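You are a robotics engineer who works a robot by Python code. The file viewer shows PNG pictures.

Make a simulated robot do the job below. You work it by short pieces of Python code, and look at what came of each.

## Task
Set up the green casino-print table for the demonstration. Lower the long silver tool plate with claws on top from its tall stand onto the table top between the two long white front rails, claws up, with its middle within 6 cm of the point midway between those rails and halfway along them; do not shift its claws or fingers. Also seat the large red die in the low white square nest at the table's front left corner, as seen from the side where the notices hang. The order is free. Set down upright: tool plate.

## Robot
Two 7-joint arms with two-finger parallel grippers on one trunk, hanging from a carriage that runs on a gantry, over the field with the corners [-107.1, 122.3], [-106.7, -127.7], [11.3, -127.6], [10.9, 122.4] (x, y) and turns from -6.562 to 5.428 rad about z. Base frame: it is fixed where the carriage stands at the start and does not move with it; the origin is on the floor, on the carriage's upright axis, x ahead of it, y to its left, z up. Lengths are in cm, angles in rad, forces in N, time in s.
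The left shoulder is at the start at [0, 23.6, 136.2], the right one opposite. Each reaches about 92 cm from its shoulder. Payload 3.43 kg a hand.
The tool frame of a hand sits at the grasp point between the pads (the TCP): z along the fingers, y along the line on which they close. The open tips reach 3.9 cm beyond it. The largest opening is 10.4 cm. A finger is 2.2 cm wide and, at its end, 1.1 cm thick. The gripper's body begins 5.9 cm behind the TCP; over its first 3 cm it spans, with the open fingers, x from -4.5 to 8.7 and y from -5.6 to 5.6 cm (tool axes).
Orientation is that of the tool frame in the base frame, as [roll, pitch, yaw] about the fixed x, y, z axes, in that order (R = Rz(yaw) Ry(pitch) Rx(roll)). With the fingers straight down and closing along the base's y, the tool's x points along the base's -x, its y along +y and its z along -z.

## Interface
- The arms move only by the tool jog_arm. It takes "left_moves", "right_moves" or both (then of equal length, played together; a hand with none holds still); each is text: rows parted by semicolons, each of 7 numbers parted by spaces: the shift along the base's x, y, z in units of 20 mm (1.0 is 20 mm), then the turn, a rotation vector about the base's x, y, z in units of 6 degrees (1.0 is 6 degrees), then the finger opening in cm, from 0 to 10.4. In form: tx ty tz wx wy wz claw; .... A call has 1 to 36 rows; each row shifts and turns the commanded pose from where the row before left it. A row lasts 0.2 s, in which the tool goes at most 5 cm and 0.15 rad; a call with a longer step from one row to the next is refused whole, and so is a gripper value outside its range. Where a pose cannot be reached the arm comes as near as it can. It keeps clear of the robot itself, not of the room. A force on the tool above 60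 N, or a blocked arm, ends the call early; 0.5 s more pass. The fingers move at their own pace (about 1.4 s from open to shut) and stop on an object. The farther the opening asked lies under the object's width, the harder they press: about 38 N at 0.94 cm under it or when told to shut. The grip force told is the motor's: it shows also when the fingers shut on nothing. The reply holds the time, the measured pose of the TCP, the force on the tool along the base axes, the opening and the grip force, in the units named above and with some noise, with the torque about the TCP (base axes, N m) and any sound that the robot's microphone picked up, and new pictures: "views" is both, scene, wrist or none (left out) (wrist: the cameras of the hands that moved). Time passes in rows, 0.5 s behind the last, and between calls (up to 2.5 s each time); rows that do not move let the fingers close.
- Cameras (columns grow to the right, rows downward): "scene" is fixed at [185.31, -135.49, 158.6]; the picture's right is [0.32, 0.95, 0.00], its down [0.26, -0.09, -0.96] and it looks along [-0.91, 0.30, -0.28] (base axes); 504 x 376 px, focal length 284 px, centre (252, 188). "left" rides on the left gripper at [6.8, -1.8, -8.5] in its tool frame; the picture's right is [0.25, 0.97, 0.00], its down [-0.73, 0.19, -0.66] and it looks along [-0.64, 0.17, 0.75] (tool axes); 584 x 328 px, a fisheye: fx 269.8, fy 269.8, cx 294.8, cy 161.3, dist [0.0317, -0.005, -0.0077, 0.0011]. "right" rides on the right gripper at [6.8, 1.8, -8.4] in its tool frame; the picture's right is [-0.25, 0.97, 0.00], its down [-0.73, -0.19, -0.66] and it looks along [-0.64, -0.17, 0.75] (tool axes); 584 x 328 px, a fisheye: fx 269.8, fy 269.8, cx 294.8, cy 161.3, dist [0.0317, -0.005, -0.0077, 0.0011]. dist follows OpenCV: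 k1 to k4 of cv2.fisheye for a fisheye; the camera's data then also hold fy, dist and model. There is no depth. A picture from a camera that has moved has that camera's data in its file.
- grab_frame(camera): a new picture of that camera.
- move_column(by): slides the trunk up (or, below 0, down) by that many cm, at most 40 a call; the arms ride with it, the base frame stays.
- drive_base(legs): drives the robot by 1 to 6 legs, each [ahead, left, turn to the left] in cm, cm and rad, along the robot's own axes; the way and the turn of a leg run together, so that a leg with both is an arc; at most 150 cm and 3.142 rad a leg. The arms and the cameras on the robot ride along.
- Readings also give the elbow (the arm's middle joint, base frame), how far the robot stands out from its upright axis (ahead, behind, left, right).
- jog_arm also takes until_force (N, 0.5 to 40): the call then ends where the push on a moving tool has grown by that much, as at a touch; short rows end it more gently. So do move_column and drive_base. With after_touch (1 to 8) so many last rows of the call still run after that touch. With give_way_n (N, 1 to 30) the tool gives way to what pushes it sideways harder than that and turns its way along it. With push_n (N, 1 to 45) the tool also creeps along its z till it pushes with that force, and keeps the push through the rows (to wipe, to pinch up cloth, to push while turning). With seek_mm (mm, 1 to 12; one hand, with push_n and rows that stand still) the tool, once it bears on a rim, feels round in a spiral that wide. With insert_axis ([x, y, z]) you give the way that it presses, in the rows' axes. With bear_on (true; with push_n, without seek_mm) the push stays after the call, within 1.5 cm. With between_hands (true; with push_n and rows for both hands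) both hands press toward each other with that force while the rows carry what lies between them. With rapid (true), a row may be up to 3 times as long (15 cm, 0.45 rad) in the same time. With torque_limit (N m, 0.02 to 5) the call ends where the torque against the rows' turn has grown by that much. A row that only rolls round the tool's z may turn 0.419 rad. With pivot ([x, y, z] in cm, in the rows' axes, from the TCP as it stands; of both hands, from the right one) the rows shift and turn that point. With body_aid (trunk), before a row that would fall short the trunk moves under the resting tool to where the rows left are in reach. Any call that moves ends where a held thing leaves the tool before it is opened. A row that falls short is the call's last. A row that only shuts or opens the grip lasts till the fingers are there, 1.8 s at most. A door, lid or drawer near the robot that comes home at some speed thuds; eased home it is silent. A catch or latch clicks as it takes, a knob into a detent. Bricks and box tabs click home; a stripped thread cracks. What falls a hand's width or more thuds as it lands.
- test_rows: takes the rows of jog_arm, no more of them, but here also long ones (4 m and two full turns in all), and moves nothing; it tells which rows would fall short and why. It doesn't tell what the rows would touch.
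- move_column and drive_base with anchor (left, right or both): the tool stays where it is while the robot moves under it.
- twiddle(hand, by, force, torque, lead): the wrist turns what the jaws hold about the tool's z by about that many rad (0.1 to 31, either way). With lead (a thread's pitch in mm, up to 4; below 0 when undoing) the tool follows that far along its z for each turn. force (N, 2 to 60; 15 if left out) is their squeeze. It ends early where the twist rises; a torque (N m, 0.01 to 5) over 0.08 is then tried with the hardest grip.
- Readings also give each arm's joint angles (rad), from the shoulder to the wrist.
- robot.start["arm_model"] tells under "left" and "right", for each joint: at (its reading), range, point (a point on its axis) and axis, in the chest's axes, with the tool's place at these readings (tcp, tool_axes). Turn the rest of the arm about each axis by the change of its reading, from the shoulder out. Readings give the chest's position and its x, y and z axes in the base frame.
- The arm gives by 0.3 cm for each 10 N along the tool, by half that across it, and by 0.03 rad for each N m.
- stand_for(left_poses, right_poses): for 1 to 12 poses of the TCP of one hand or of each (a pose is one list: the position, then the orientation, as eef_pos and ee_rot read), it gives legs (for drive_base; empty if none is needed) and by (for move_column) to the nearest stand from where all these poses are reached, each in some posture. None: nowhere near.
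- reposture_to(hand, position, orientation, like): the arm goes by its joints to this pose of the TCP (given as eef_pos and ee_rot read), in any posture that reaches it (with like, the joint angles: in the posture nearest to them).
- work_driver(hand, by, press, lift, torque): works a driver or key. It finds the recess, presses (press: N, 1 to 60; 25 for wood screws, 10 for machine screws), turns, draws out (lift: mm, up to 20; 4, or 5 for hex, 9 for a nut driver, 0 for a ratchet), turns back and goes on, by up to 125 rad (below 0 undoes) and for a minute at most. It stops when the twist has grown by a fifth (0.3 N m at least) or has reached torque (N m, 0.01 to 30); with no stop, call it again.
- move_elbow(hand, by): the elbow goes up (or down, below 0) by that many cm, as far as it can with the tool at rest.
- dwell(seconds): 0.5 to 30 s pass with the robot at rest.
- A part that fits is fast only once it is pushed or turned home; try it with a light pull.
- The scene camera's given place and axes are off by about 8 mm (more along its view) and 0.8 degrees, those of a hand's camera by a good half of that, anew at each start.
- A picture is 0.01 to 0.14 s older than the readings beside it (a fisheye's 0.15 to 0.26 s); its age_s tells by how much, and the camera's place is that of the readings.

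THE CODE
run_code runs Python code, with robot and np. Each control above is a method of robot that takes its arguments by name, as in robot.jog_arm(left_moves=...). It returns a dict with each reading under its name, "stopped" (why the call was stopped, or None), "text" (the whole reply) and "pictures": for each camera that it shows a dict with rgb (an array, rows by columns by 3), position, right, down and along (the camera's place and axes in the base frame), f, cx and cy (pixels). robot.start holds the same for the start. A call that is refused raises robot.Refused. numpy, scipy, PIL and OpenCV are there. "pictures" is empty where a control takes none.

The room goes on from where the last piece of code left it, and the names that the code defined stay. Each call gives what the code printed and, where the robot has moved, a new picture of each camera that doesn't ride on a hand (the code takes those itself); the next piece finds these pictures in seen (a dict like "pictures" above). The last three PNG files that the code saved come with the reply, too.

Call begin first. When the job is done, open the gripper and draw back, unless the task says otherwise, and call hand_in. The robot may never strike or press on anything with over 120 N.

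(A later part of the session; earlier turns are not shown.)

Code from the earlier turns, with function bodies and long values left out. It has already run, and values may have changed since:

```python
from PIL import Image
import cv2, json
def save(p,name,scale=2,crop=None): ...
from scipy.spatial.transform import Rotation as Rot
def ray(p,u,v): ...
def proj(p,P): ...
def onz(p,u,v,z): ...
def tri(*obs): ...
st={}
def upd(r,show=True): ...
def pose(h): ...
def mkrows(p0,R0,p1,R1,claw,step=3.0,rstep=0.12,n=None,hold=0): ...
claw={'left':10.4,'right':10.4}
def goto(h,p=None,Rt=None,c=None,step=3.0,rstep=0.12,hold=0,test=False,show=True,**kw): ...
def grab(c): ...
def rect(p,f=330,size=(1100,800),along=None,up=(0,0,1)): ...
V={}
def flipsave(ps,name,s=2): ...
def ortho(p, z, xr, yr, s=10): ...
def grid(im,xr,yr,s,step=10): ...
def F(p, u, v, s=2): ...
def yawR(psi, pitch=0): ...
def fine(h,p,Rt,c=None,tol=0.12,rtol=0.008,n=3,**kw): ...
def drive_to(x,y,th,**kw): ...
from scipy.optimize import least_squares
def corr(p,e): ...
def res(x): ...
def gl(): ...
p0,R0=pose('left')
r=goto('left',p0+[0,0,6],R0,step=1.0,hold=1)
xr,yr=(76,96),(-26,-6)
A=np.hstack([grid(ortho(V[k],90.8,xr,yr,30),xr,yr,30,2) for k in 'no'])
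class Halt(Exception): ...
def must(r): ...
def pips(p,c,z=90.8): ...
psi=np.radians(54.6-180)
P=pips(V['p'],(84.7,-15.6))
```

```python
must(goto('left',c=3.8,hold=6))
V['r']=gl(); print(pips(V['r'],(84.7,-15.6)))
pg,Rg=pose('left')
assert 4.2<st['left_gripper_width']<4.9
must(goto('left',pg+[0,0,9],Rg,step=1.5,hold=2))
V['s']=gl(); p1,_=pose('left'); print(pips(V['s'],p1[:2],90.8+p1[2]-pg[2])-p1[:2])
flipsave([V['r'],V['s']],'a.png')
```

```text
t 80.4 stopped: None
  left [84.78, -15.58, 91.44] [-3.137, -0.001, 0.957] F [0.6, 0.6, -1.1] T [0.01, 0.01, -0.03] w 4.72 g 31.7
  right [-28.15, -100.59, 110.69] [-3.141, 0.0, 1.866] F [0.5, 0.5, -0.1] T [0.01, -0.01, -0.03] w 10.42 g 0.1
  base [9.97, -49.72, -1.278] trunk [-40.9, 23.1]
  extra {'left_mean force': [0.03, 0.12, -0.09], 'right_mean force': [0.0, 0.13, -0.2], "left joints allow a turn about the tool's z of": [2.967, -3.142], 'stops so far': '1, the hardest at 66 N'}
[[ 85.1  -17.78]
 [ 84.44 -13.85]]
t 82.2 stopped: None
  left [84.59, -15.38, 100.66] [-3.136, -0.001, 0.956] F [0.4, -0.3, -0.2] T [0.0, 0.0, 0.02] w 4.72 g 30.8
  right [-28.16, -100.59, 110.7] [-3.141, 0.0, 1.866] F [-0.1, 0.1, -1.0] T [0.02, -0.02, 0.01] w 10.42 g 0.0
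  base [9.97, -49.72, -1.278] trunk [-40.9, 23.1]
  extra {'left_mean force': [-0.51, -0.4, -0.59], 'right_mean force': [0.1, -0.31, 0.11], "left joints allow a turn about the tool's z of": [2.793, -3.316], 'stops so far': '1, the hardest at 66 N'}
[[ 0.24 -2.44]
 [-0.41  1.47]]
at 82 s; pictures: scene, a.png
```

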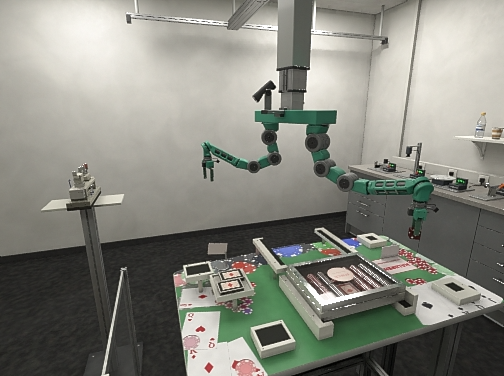

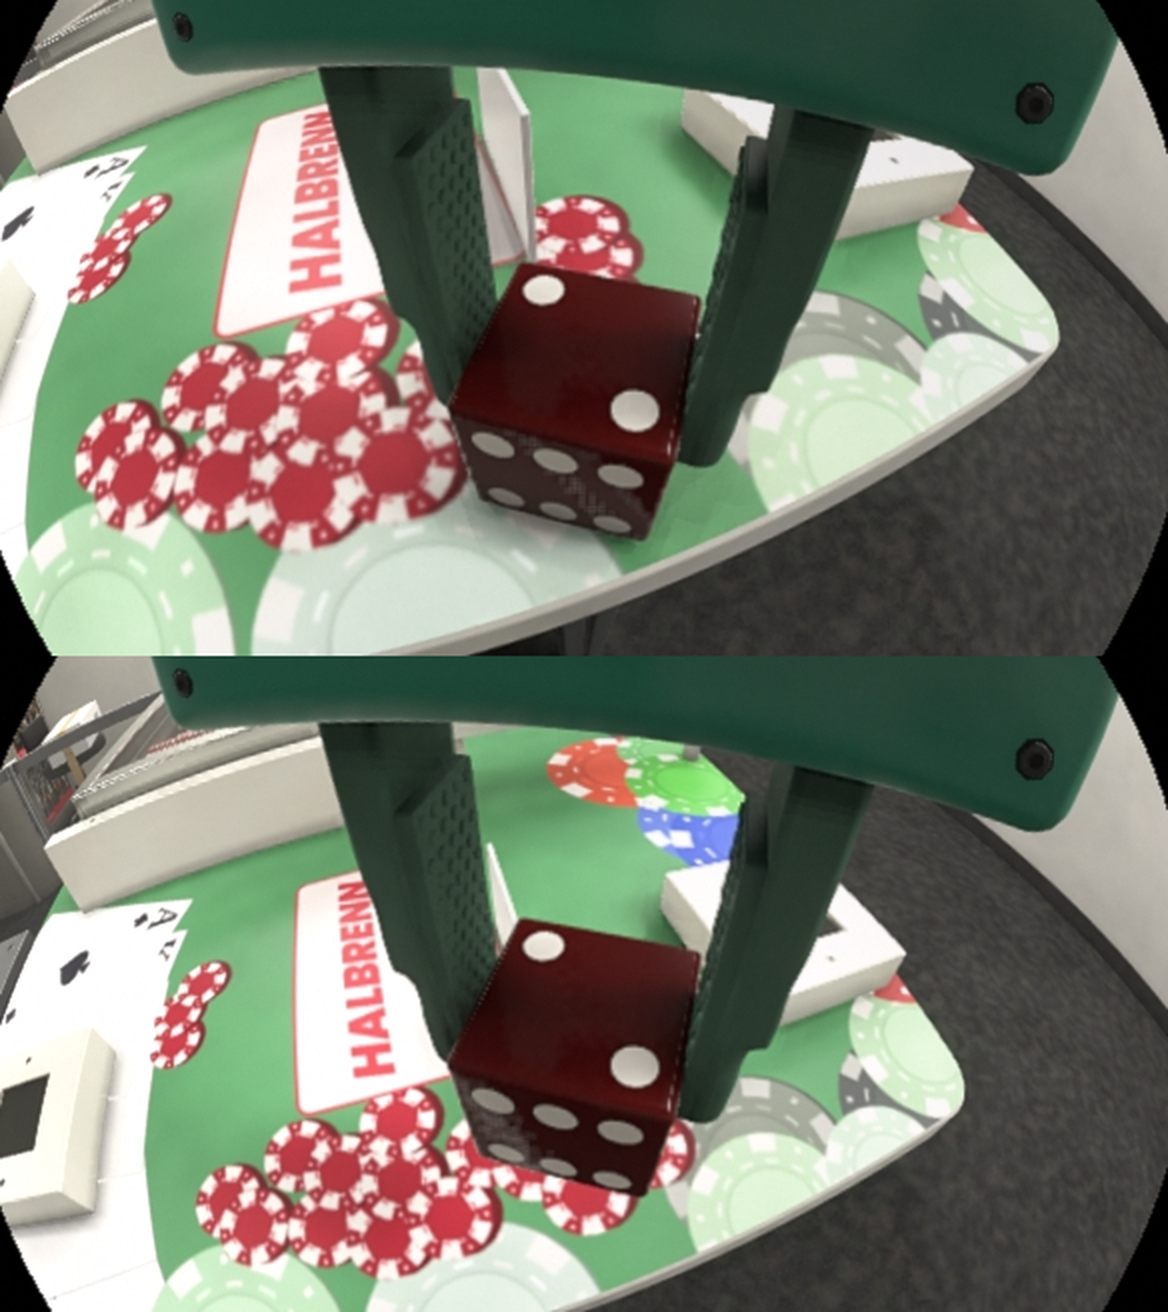

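```python
must(fine('left',np.array([72,-20,103]),yawR(-np.pi/2),n=0))
must(fine('left',np.array([67.3,-23,103]),yawR(-np.pi/2),n=0)); V['t']=gl()
must(fine('left',np.array([67.3,-26.4,96.3]),yawR(-np.pi/2),step=1.5)); V['u']=gl()
p1,_=pose('left'); print(pips(V['u'],p1[:2],p1[2]-0.85))
xr,yr=(60,76),(-34,-18)
A=np.hstack([grid(ortho(V[k],89.25,xr,yr,36),xr,yr,36,2) for k in 'tu'])
Image.fromarray(A).save('b.png')
flipsave([V['t'],V['u']],'a.png')
```

```text
t 84.1 None left [72.08, -20.15, 102.97] [-3.138, 0.0, 1.568] F [-0.3, -1.3, -0.5] w 4.72 g 30.7 q [1.805, -0.194, 0.848, 1.321, 2.073, 2.601, -0.028]
t 85.0 None left [67.44, -23.03, 103.15] [3.137, 0.004, 1.57] F [0.6, -0.6, -1.7] w 4.72 g 30.6 q [1.805, -0.417, 0.915, 1.499, 2.037, 2.655, -0.065]
t 88.9 None left [67.31, -26.43, 96.29] [3.141, 0.001, 1.572] F [0.0, -0.1, -0.9] w 4.72 g 31.5 q [1.731, -0.41, 0.675, 1.609, 2.239, 2.393, 0.215]
[[ 68.65 -28.21]
 [ 65.84 -25.37]]
at 89 s; pictures: scene, b.png, a.png
```

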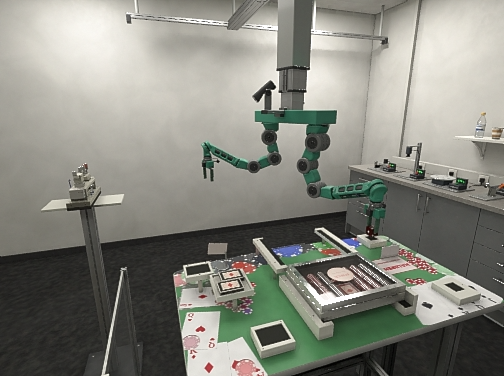

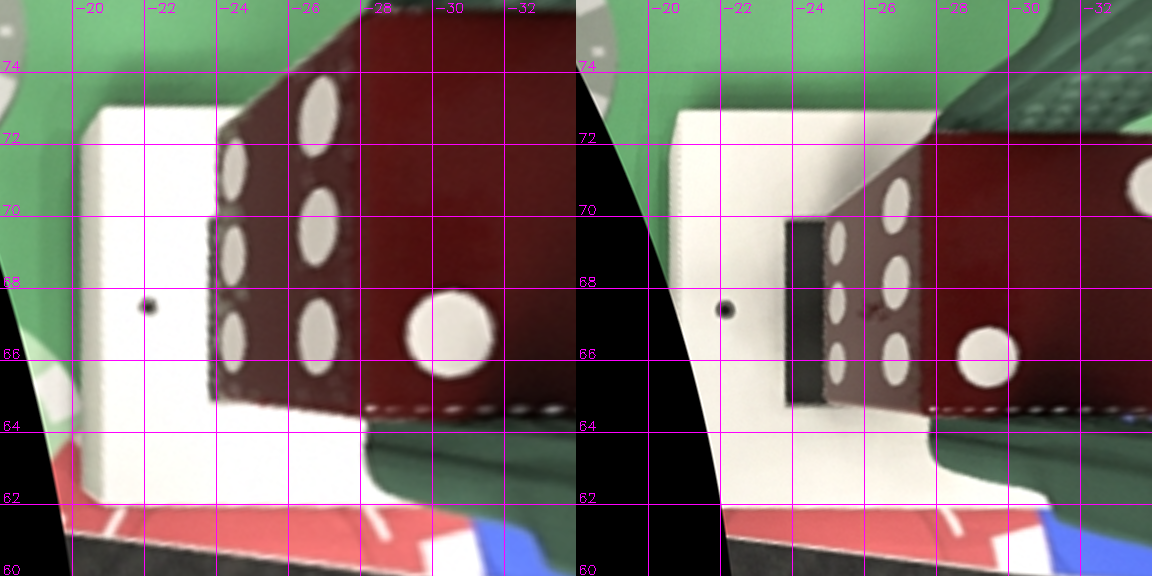

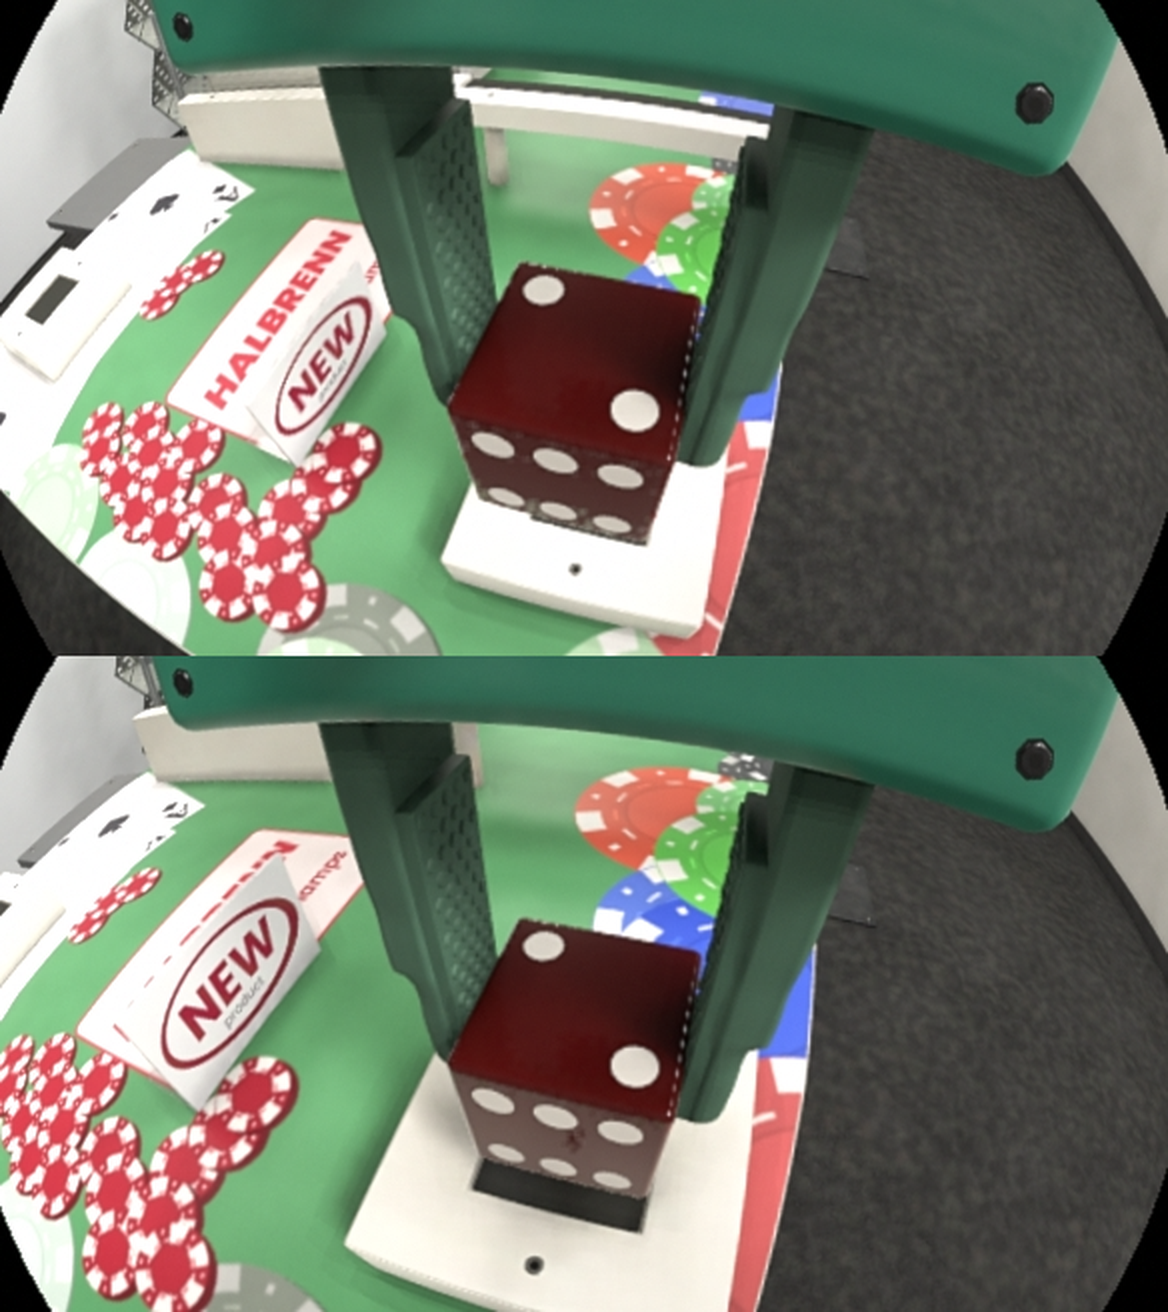

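```python
must(fine('left',np.array([67.4,-26.2,95.2]),yawR(-np.pi/2),step=0.5)); V['u']=gl()
p1,_=pose('left'); print(pips(V['u'],p1[:2],p1[2]-0.65))
xr,yr=(62,73),(-31,-20)
A=np.hstack([grid(ortho(V['u'],z,xr,yr,50),xr,yr,50,1) for z in (89.25,p1[2]-5.35)])
Image.fromarray(A).save('b.png')
```

```text
t 92.1 None left [67.54, -26.23, 95.03] [3.138, -0.005, 1.572] F [-0.1, -0.5, -1.6] w 4.72 g 30.6 q [1.731, -0.391, 0.641, 1.599, 2.272, 2.337, 0.251]
[[ 68.9  -27.91]
 [ 66.14 -25.12]]
at 92 s; pictures: scene, b.png
```

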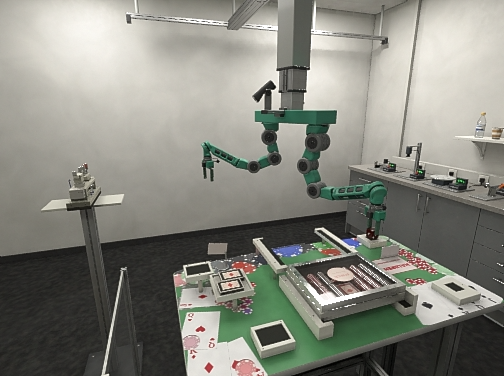

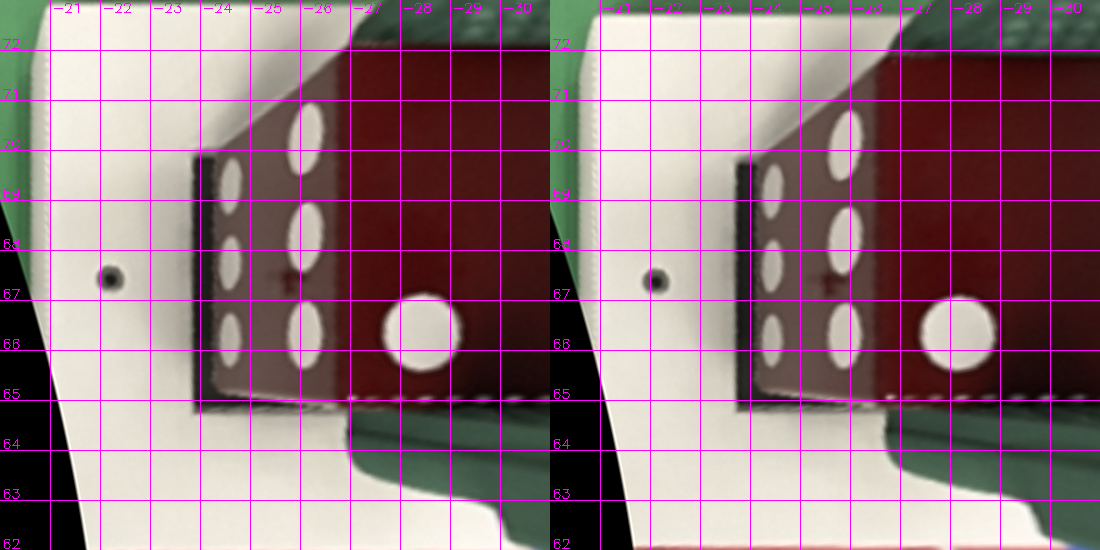

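```python
def jog(h,d,w=(0,0,0),n=1,c=None,hold=0,show=True,**kw):
    if c is None:c=claw[h]
    claw[h]=c
    row=' '.join('%.5f'%x for x in list(np.array(d)/n/2)+list(np.degrees(w)/n/6))+' %.2f'%c
    return upd(robot.jog_arm(**{h+'_moves':';'.join([row]*n+['0 0 0 0 0 0 %.2f'%c]*hold)},views='none',**kw),show)
must(jog('left',[-0.15,0,0],hold=2))
r=jog('left',[0,0,-1.5],n=15,until_force=5)
V['u']=gl(); p1,_=pose('left'); print(pips(V['u'],p1[:2],p1[2]-0.65))
A=grid(ortho(V['u'],89.25,xr,yr,50),xr,yr,50,1)
Image.fromarray(A).save('b.png');flipsave([V['u']],'a.png')
```

```text
t 92.9 stopped: None
  left [67.3, -26.16, 95.19] [3.138, -0.005, 1.572] F [-0.7, -0.2, -0.8] T [0.03, 0.0, 0.01] w 4.72 g 30.6
  right [-28.26, -100.56, 110.66] [-3.141, 0.0, 1.866] F [0.7, 0.0, 0.2] T [0.0, -0.03, -0.02] w 10.42 g 0.0
  base [9.97, -49.72, -1.278] trunk [-40.9, 23.1]
  extra {'left_mean force': [0.26, -0.09, -0.78], 'right_mean force': [0.13, 0.15, -0.13], "left joints allow a turn about the tool's z of": [3.316, -2.793], 'stops so far': '1, the hardest at 66 N'}
t 96.1 stopped: stopped in row 13 (left hand): the force on the tool changed by as much as was asked; the commanded pose now lies on the row's line, as far along as the tool got
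  left [67.22, -26.25, 94.26] [3.14, -0.005, 1.572] F [0.2, -0.7, 0.7] T [-0.07, 0.06, 0.02] w 4.72 g 31.4
  right [-28.25, -100.55, 110.65] [-3.141, 0.0, 1.866] F [-0.1, 0.8, -0.1] T [-0.02, 0.02, -0.01] w 10.42 g 0.1
  base [9.97, -49.72, -1.278] trunk [-40.9, 23.1]
  extra {"left joints allow a turn about the tool's z of": [3.316, -2.793], 'stops so far': '1, the hardest at 66 N', 'stopped in row 13 (left hand)': "the force on the tool changed by as much as was asked; the commanded pose now lies on the row's line, as far along as the tool got"}
[[ 68.71 -27.98]
 [ 65.94 -25.2 ]]
at 96 s; pictures: scene, b.png, a.png
```

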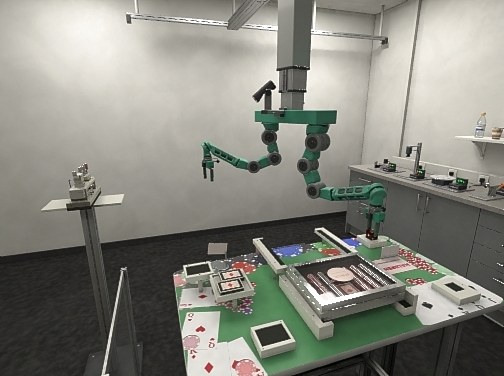

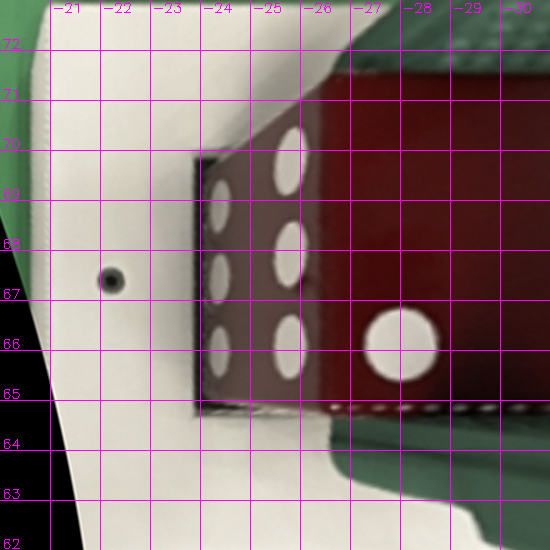

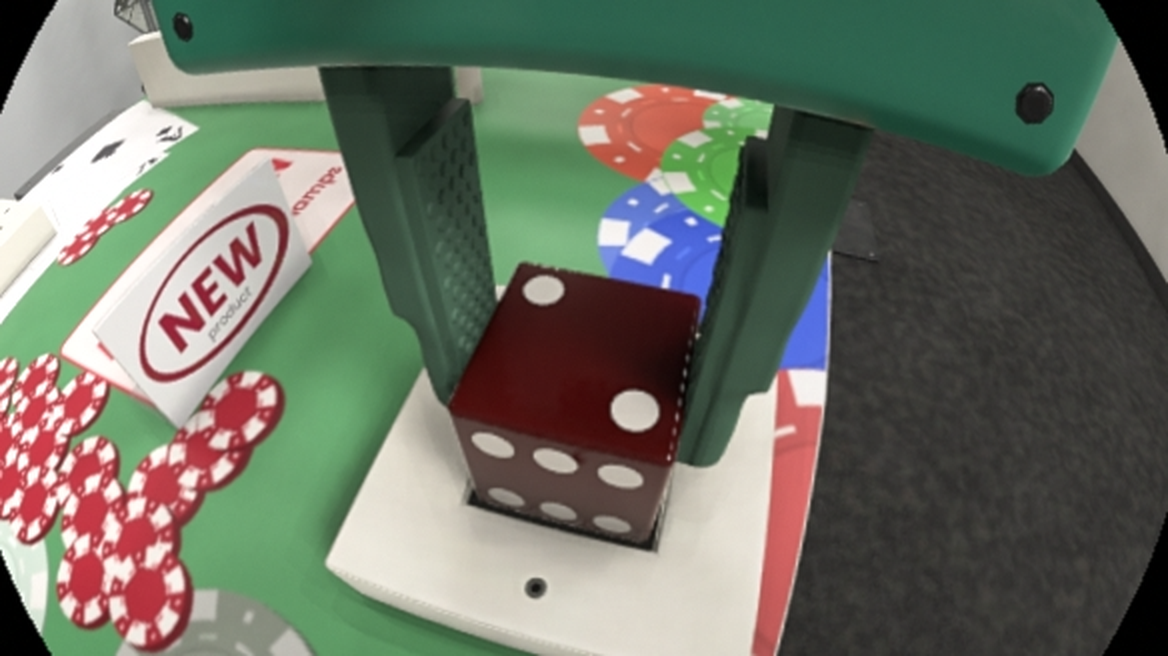

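```python
must(jog('left',[0,0,0],c=8.0,hold=3,show=False))
V['v']=gl()
must(jog('left',[0,0,9],n=6,hold=1,show=False))
must(fine('left',np.array([67,-33,101]),yawR(0.6),c=10.4,n=0)); V['w']=gl()
must(fine('left',np.array([60,-27,101]),yawR(0.0),n=0)); V['x']=gl()
print(pips(V['v'],(67.3,-26.4),93.6),pips(V['w'],(67.3,-26.4),93.6),pips(V['x'],(67.3,-26.4),93.6))
flipsave([V['v']],'b.png');flipsave([V['w'],V['x']],'a.png')
```

```text
t 103.7 None left [67.2, -33.05, 100.81] [3.141, -0.001, -2.541] F [-0.1, 0.2, -0.4] w 10.4 g 0.0 q [1.567, -0.305, 0.403, 1.922, 1.969, 2.73, 2.276]
t 105.4 None left [59.98, -26.98, 101.0] [-3.139, -0.001, 3.135] F [0.5, -0.7, -0.6] w 10.4 g 0.0 q [1.815, -0.515, 0.539, 1.988, 1.991, 2.702, 1.447]
[[ 68.71 -27.95]
 [ 65.94 -25.19]] [[ 68.76 -27.78]] [[ 68.91 -27.8 ]
 [ 66.17 -25.02]]
at 105 s; pictures: scene, b.png, a.png
```

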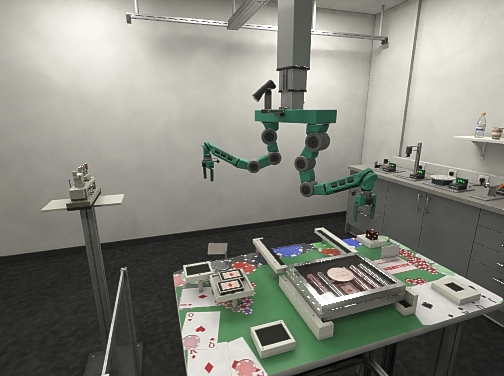

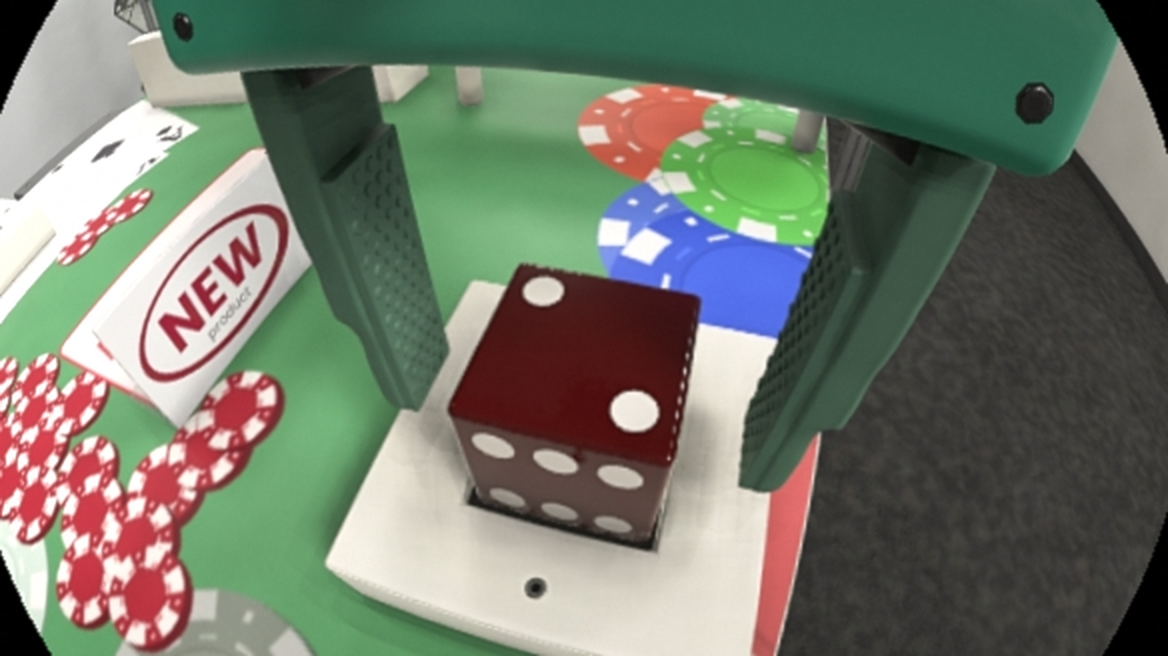

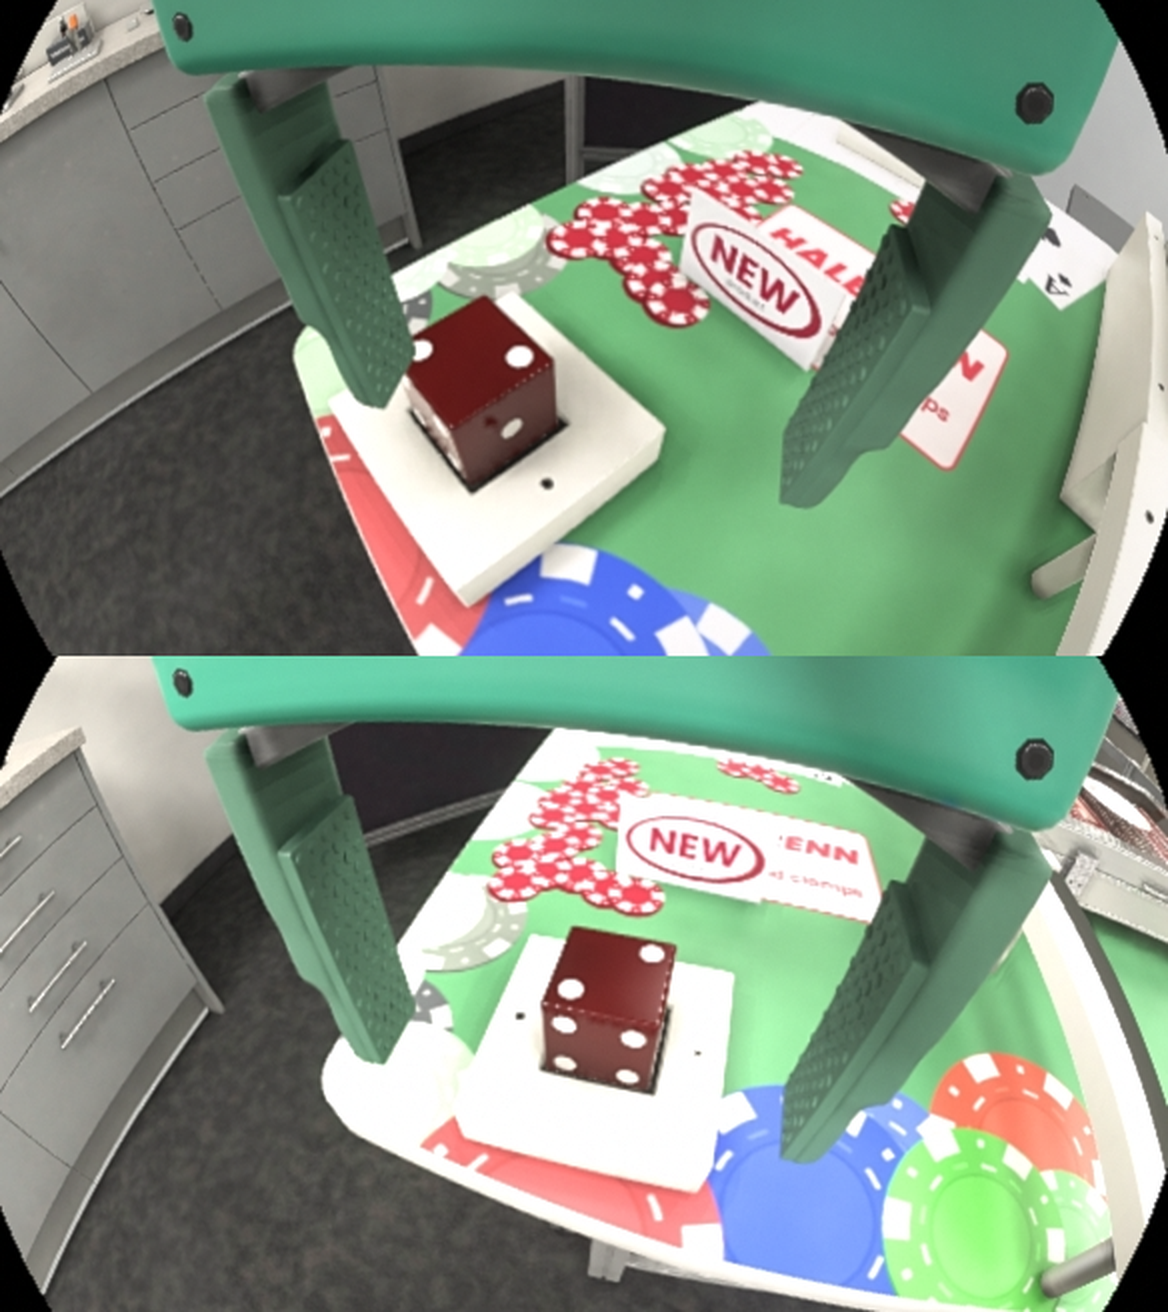

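```python
def rel(a,l,z):
    x,y,t=st['robot x, y, heading']; return np.array([x+a*np.cos(t)-l*np.sin(t),y+a*np.sin(t)+l*np.cos(t),z])
must(fine('left',np.array([58,-30,112]),yawR(-0.3),n=0))
must(upd(robot.move_column(by=20)))
th=st['robot x, y, heading'][2]
must(fine('left',rel(30,60,138),yawR(th+0.6),n=0))
must(fine('left',rel(45,22,138),yawR(th),n=0))
must(fine('right',rel(45,-28,138),yawR(th),n=0))
must(drive_to(9,-95,-1.45))
V['A']=gl(); R=grab('right')
flipsave([V['A'],R],'a.png')
```

```text
t 107.1 None left [57.97, -30.08, 111.79] [3.14, 0.001, 2.851] F [0.1, -0.3, 0.5] w 10.4 g 0.2 q [1.758, -1.061, 1.318, 1.812, 1.827, 2.88, 1.056]
t 109.9 stopped: None
  left [57.98, -30.16, 131.76] [3.14, 0.001, 2.851] F [-0.1, -0.5, -0.5] T [-0.01, 0.03, 0.01] w 10.4 g 0.0
  right [-28.21, -100.56, 130.53] [-3.141, 0.0, 1.866] F [0.9, 0.0, -0.2] T [0.01, 0.03, -0.01] w 10.42 g 0.0
  base [9.97, -49.72, -1.278] trunk [-62.5, 1.5]
  extra {'stops so far': '1, the hardest at 66 N'}
t 111.7 None left [67.44, -46.62, 134.91] [3.133, 0.003, 2.644] F [1.0, 0.4, 0.7] w 10.4 g 0.1 q [1.178, -0.962, 1.656, 1.379, 1.82, 2.88, 1.424]
t 112.7 None left [63.51, -53.24, 135.39] [3.13, 0.017, 2.507] F [-0.4, 1.2, 0.8] w 10.4 g 0.0 q [0.96, -1.094, 1.651, 1.529, 1.824, 2.876, 1.51]
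t 114.7 None right [-6.3, -100.94, 137.2] [-3.136, 0.002, 1.864] F [0.6, 0.0, -0.2] w 10.42 g 0.1 q [0.155, -0.428, 1.527, 0.965, 1.826, 2.88, 1.672]
t 118.2 stopped: None
  left [61.46, -106.98, 135.4] [3.132, 0.016, 2.344] F [0.1, 0.1, 0.1] T [0.01, 0.02, 0.0] w 10.4 g 0.1
  right [-15.33, -142.7, 137.15] [-3.141, 0.001, 1.7] F [0.2, 0.0, -1.0] T [-0.01, 0.0, 0.01] w 10.42 g 0.0
  base [9.22, -95.36, -1.442] trunk [-64.0, 0.0]
  extra {'stops so far': '1, the hardest at 66 N'}
at 118 s; pictures: scene, a.png
```

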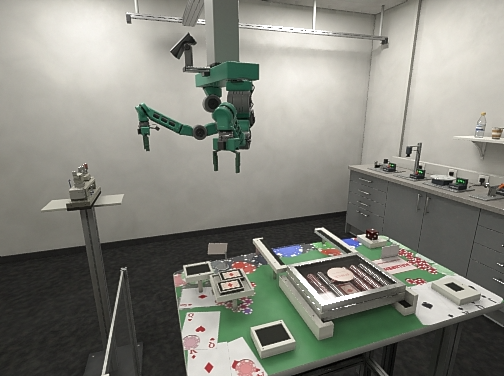

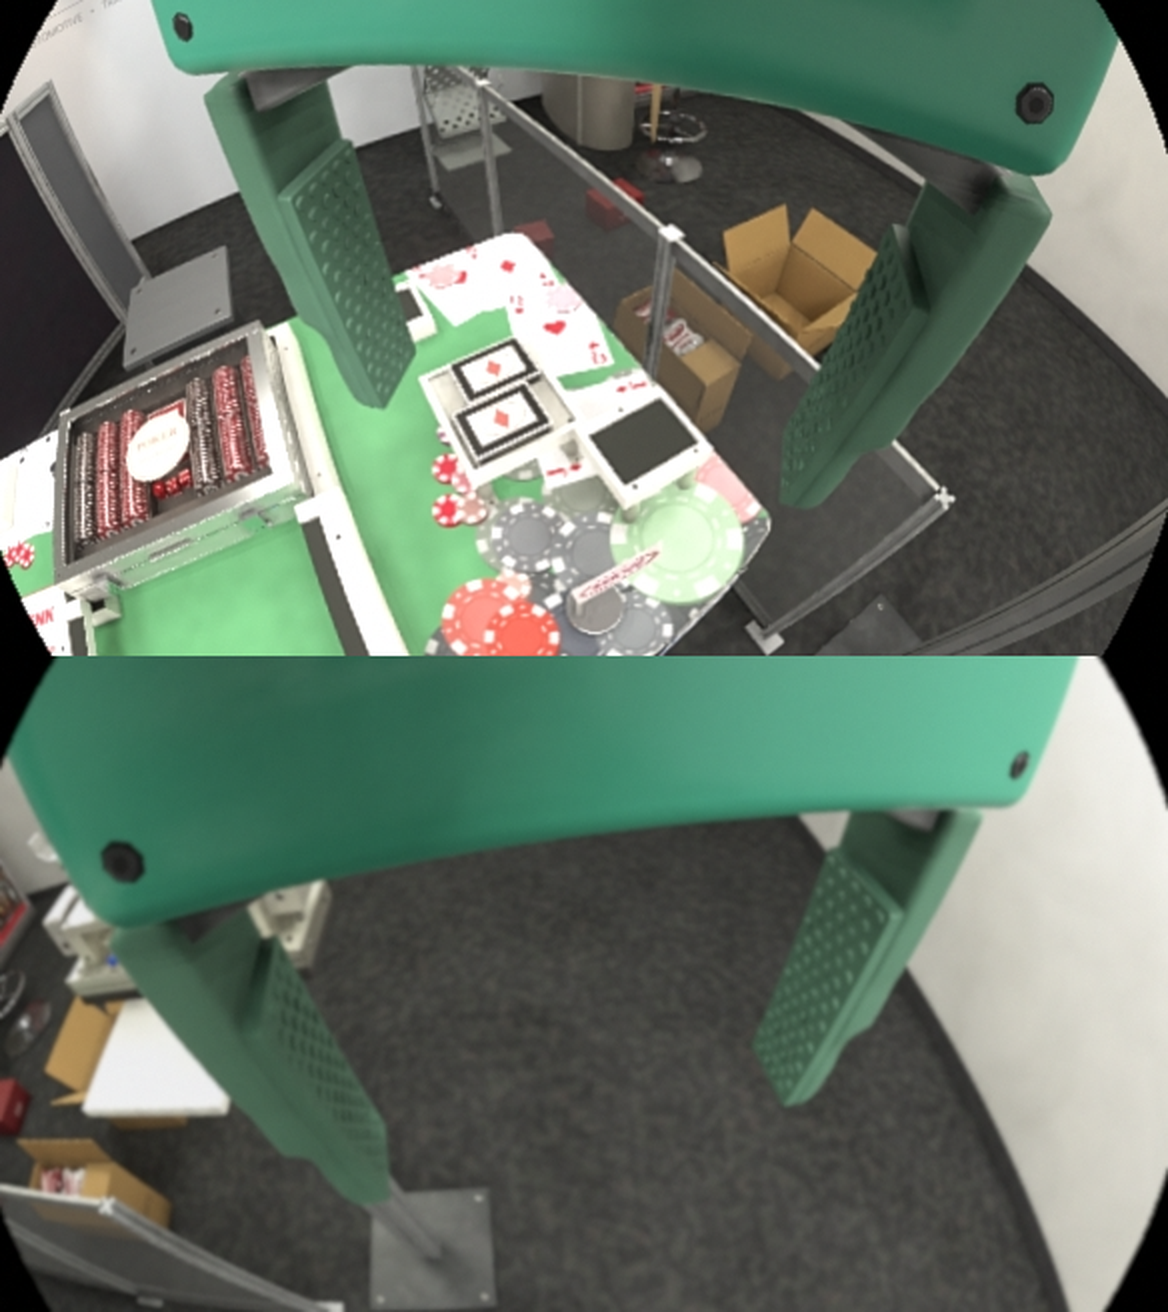

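```python
AM=robot.start['arm_model']
def fk(h,q,chest=None,th=None,pts=False):
    m=AM[h];Rr=np.eye(3);t=np.zeros(3);P=[]
    for i in range(7):
        a=np.array(m['axis'][i]);a=a/np.linalg.norm(a);p=np.array(m['point'][i])
        P.append(Rr@p+t)
        Ri=Rot.from_rotvec(a*(q[i]-m['at'][i])).as_matrix()
        t=Rr@(p-Ri@p)+t;Rr=Rr@Ri
    pos=Rr@np.array(m['tcp'])+t;Rt=Rr@np.array(m['tool_axes']).T
    if chest is None: chest=np.array(st['chest position']);th=st['robot x, y, heading'][2]
    C=Rot.from_euler('z',th).as_matrix()
    if pts: return np.array([C@p+chest for p in P+[pos]])
    return C@pos+chest,Rot.from_matrix(C@Rt)
def ik(h,p,Rt,q0=None,chest=None,th=None,marg=0.03):
    rg=np.array(AM[h]['range']);lo,hi=rg[:,0]+marg,rg[:,1]-marg
    if q0 is None:q0=st[h+'_joint angles']
    q0=np.clip(np.array(q0,float),lo+1e-3,hi-1e-3)
    def f(q):
        a,b=fk(h,q,chest,th);return np.r_[(a-p)/10,(b*Rt.inv()).as_rotvec()*3,0.01*(q-q0)]
    s=least_squares(f,q0,bounds=(lo,hi),max_nfev=60)
    return s.x,np.linalg.norm(s.fun[:3])*10,np.linalg.norm(s.fun[3:6])/3
for h in('left','right'):
    a,b=fk(h,st[h+'_joint angles']);print(a,b.as_euler('xyz'),st[h+'_eef_pos'],st[h+'_ee_rot'])
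th=st['robot x, y, heading'][2]
print(ik('left',np.array([28,-150,135]),yawR(th,0.3)))
goto('left',[28,-150,135],yawR(th,0.3),test=True)
```

```text
[  61.53 -107.09  135.38] [3.13 0.02 2.34] [61.46, -106.98, 135.4] [3.132, 0.016, 2.344]
[ -15.35 -142.59  137.13] [3.14 0.   1.7 ] [-15.33, -142.7, 137.15] [-3.141, 0.001, 1.7]
(array([-0.23,  0.07,  0.94,  1.06,  2.29,  2.21,  2.57]), np.float64(0.0012162602992289507), np.float64(1.3120368973947583e-05))
every row is in reach
at 118 s; pictures: scene
```

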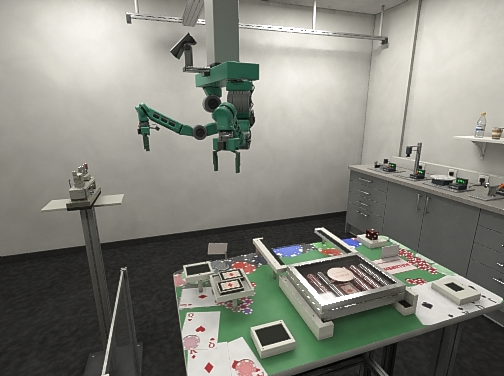

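```python
must(fine('left',np.array([30,-150,136]),yawR(-np.pi/2,0.2),n=0)); V['B']=gl()
must(fine('left',np.array([14,-152,136]),yawR(-np.pi/2,0.2),n=0)); V['C']=gl()
flipsave([V['B'],V['C']],'a.png')
```

```text
t 122.4 None left [30.02, -150.06, 136.02] [3.141, 0.2, 1.575] F [0.8, 0.2, -0.2] w 10.4 g 0.1 q [-0.18, 0.155, 0.93, 0.972, 2.244, 2.365, 2.304]
t 124.3 None left [14.02, -151.91, 135.87] [3.14, 0.2, 1.567] F [-0.3, -0.7, 0.5] w 10.4 g 0.1 q [-0.454, 0.414, 0.721, 0.876, 2.238, 2.297, 2.599]
at 124 s; pictures: scene, a.png
```

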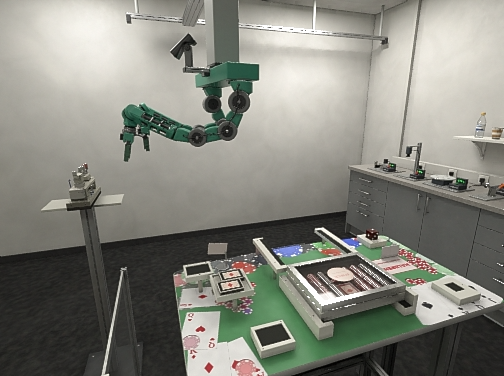

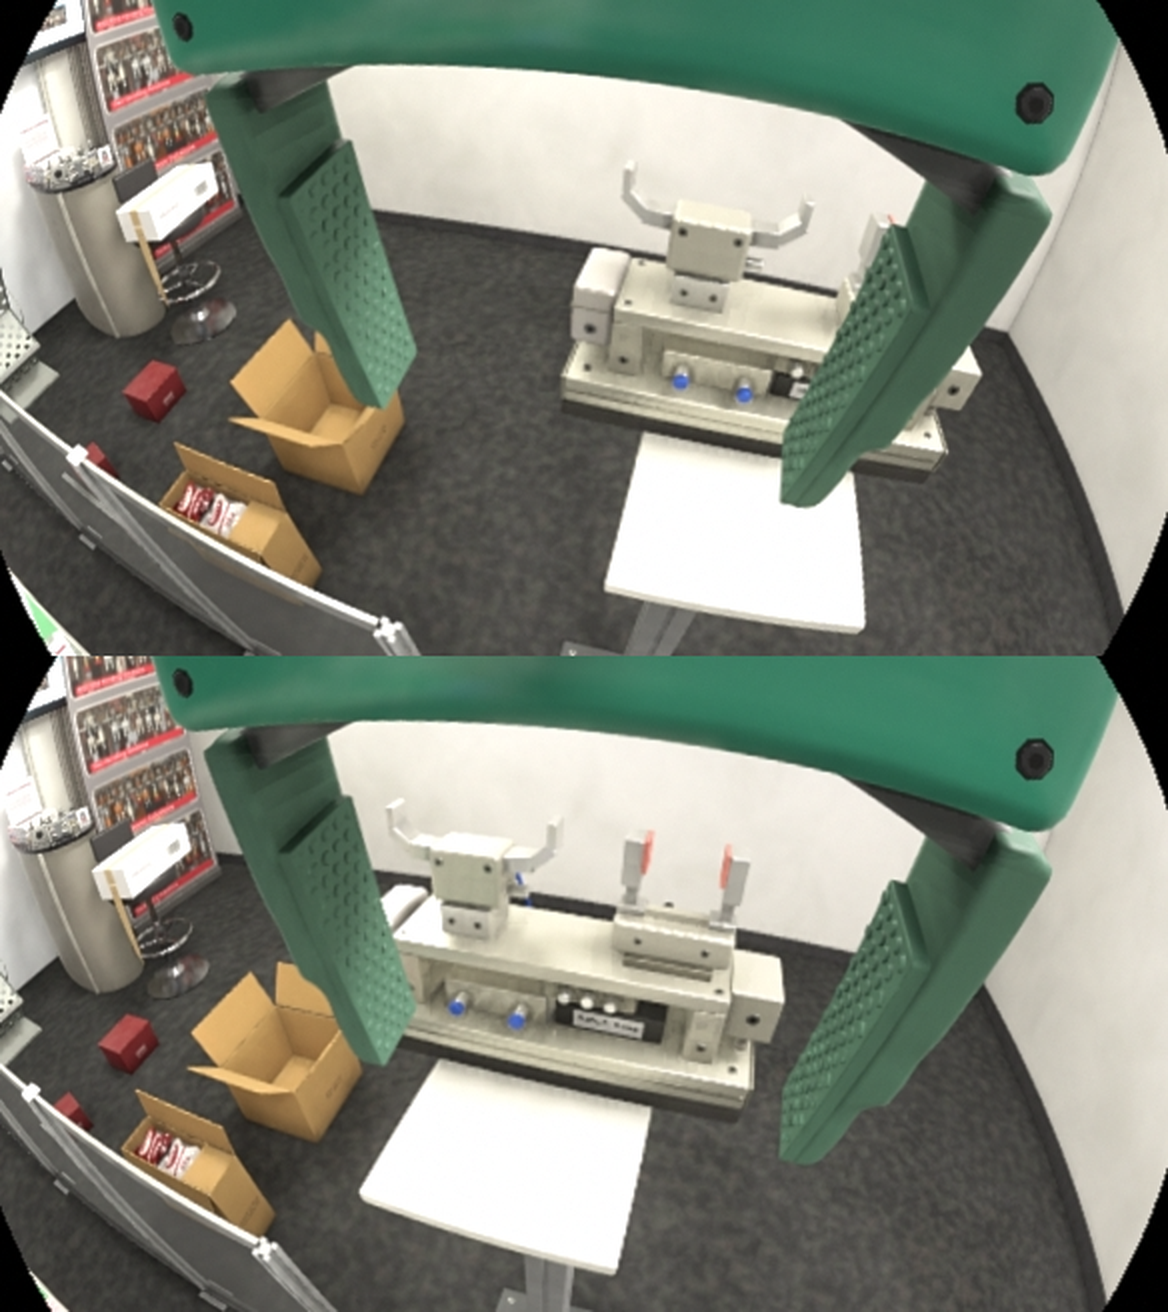

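```python
for n,(a,b) in dict(blue1=((681,381),(457,1006)),blue2=((745,394),(517,1020)),rblockscrew=((955,390),(753,1020)),rplatescrew=((926,435),(732,1069)),clawL=((629,164),(393,803)),clawR=((810,203),(557,820)),standFL=((606,584),(361,1191)),standFR=((863,627),(617,1268)),s1=((682,232),(439,861)),s2=((738,243),(488,869)),baseR=((938,471),(744,1107))).items():
    print(n,tri(F(V['B'],*a),F(V['C'],b[0],b[1]-656)))
```

```text
blue1 (array([  26.81, -169.94,  117.74]), array([0.14, 0.14]))
blue2 (array([  22.19, -169.9 ,  117.74]), array([0.11, 0.11]))
rblockscrew (array([   6.45, -171.34,  120.73]), array([0.08, 0.08]))
rplatescrew (array([   6.78, -170.99,  116.26]), array([0.14, 0.14]))
clawL (array([  32.77, -174.3 ,  130.96]), array([0.07, 0.07]))
clawR (array([  20.94, -174.17,  130.85]), array([0.21, 0.21]))
standFL (array([  28.67, -156.55,  112.11]), array([0.19, 0.19]))
standFR (array([  11.72, -156.66,  111.94]), array([0.14, 0.14]))
s1 (array([  28.69, -172.87,  127.57]), array([0.13, 0.13]))
s2 (array([  25.04, -172.71,  127.6 ]), array([0.09, 0.09]))
baseR (array([   5.52, -168.68,  115.04]), array([0.2, 0.2]))
at 124 s; pictures: none, as the robot has not moved
```

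```python
must(fine('left',np.array([19,-158,127]),yawR(-np.pi/2,0.35),n=0)); V['D']=gl()
must(fine('left',np.array([32,-160,126]),yawR(-np.pi/2,0.35),n=0)); V['E']=gl()
must(fine('left',np.array([9,-160,126]),yawR(-np.pi/2,0.35),n=0)); V['G']=gl()
flipsave([V['D']],'a.png',3);flipsave([V['E'],V['G']],'b.png')
```

```text
t 125.8 None left [18.87, -158.12, 126.93] [-3.136, 0.35, 1.568] F [-0.2, -0.1, -0.1] w 10.4 g 0.1 q [-0.358, 0.483, 0.457, 0.892, 2.508, 1.801, 2.796]
t 127.3 None left [32.25, -160.15, 126.33] [3.137, 0.351, 1.571] F [-1.1, -0.1, -0.1] w 10.4 g 0.1 q [-0.138, 0.506, 0.424, 0.895, 2.585, 1.777, 2.597]
t 129.7 None left [8.68, -159.68, 125.69] [-3.136, 0.348, 1.573] F [0.6, 1.6, -0.4] w 10.4 g 0.1 q [-0.508, 0.768, 0.241, 0.721, 2.505, 1.682, 3.014]
at 130 s; pictures: scene, a.png, b.png
```

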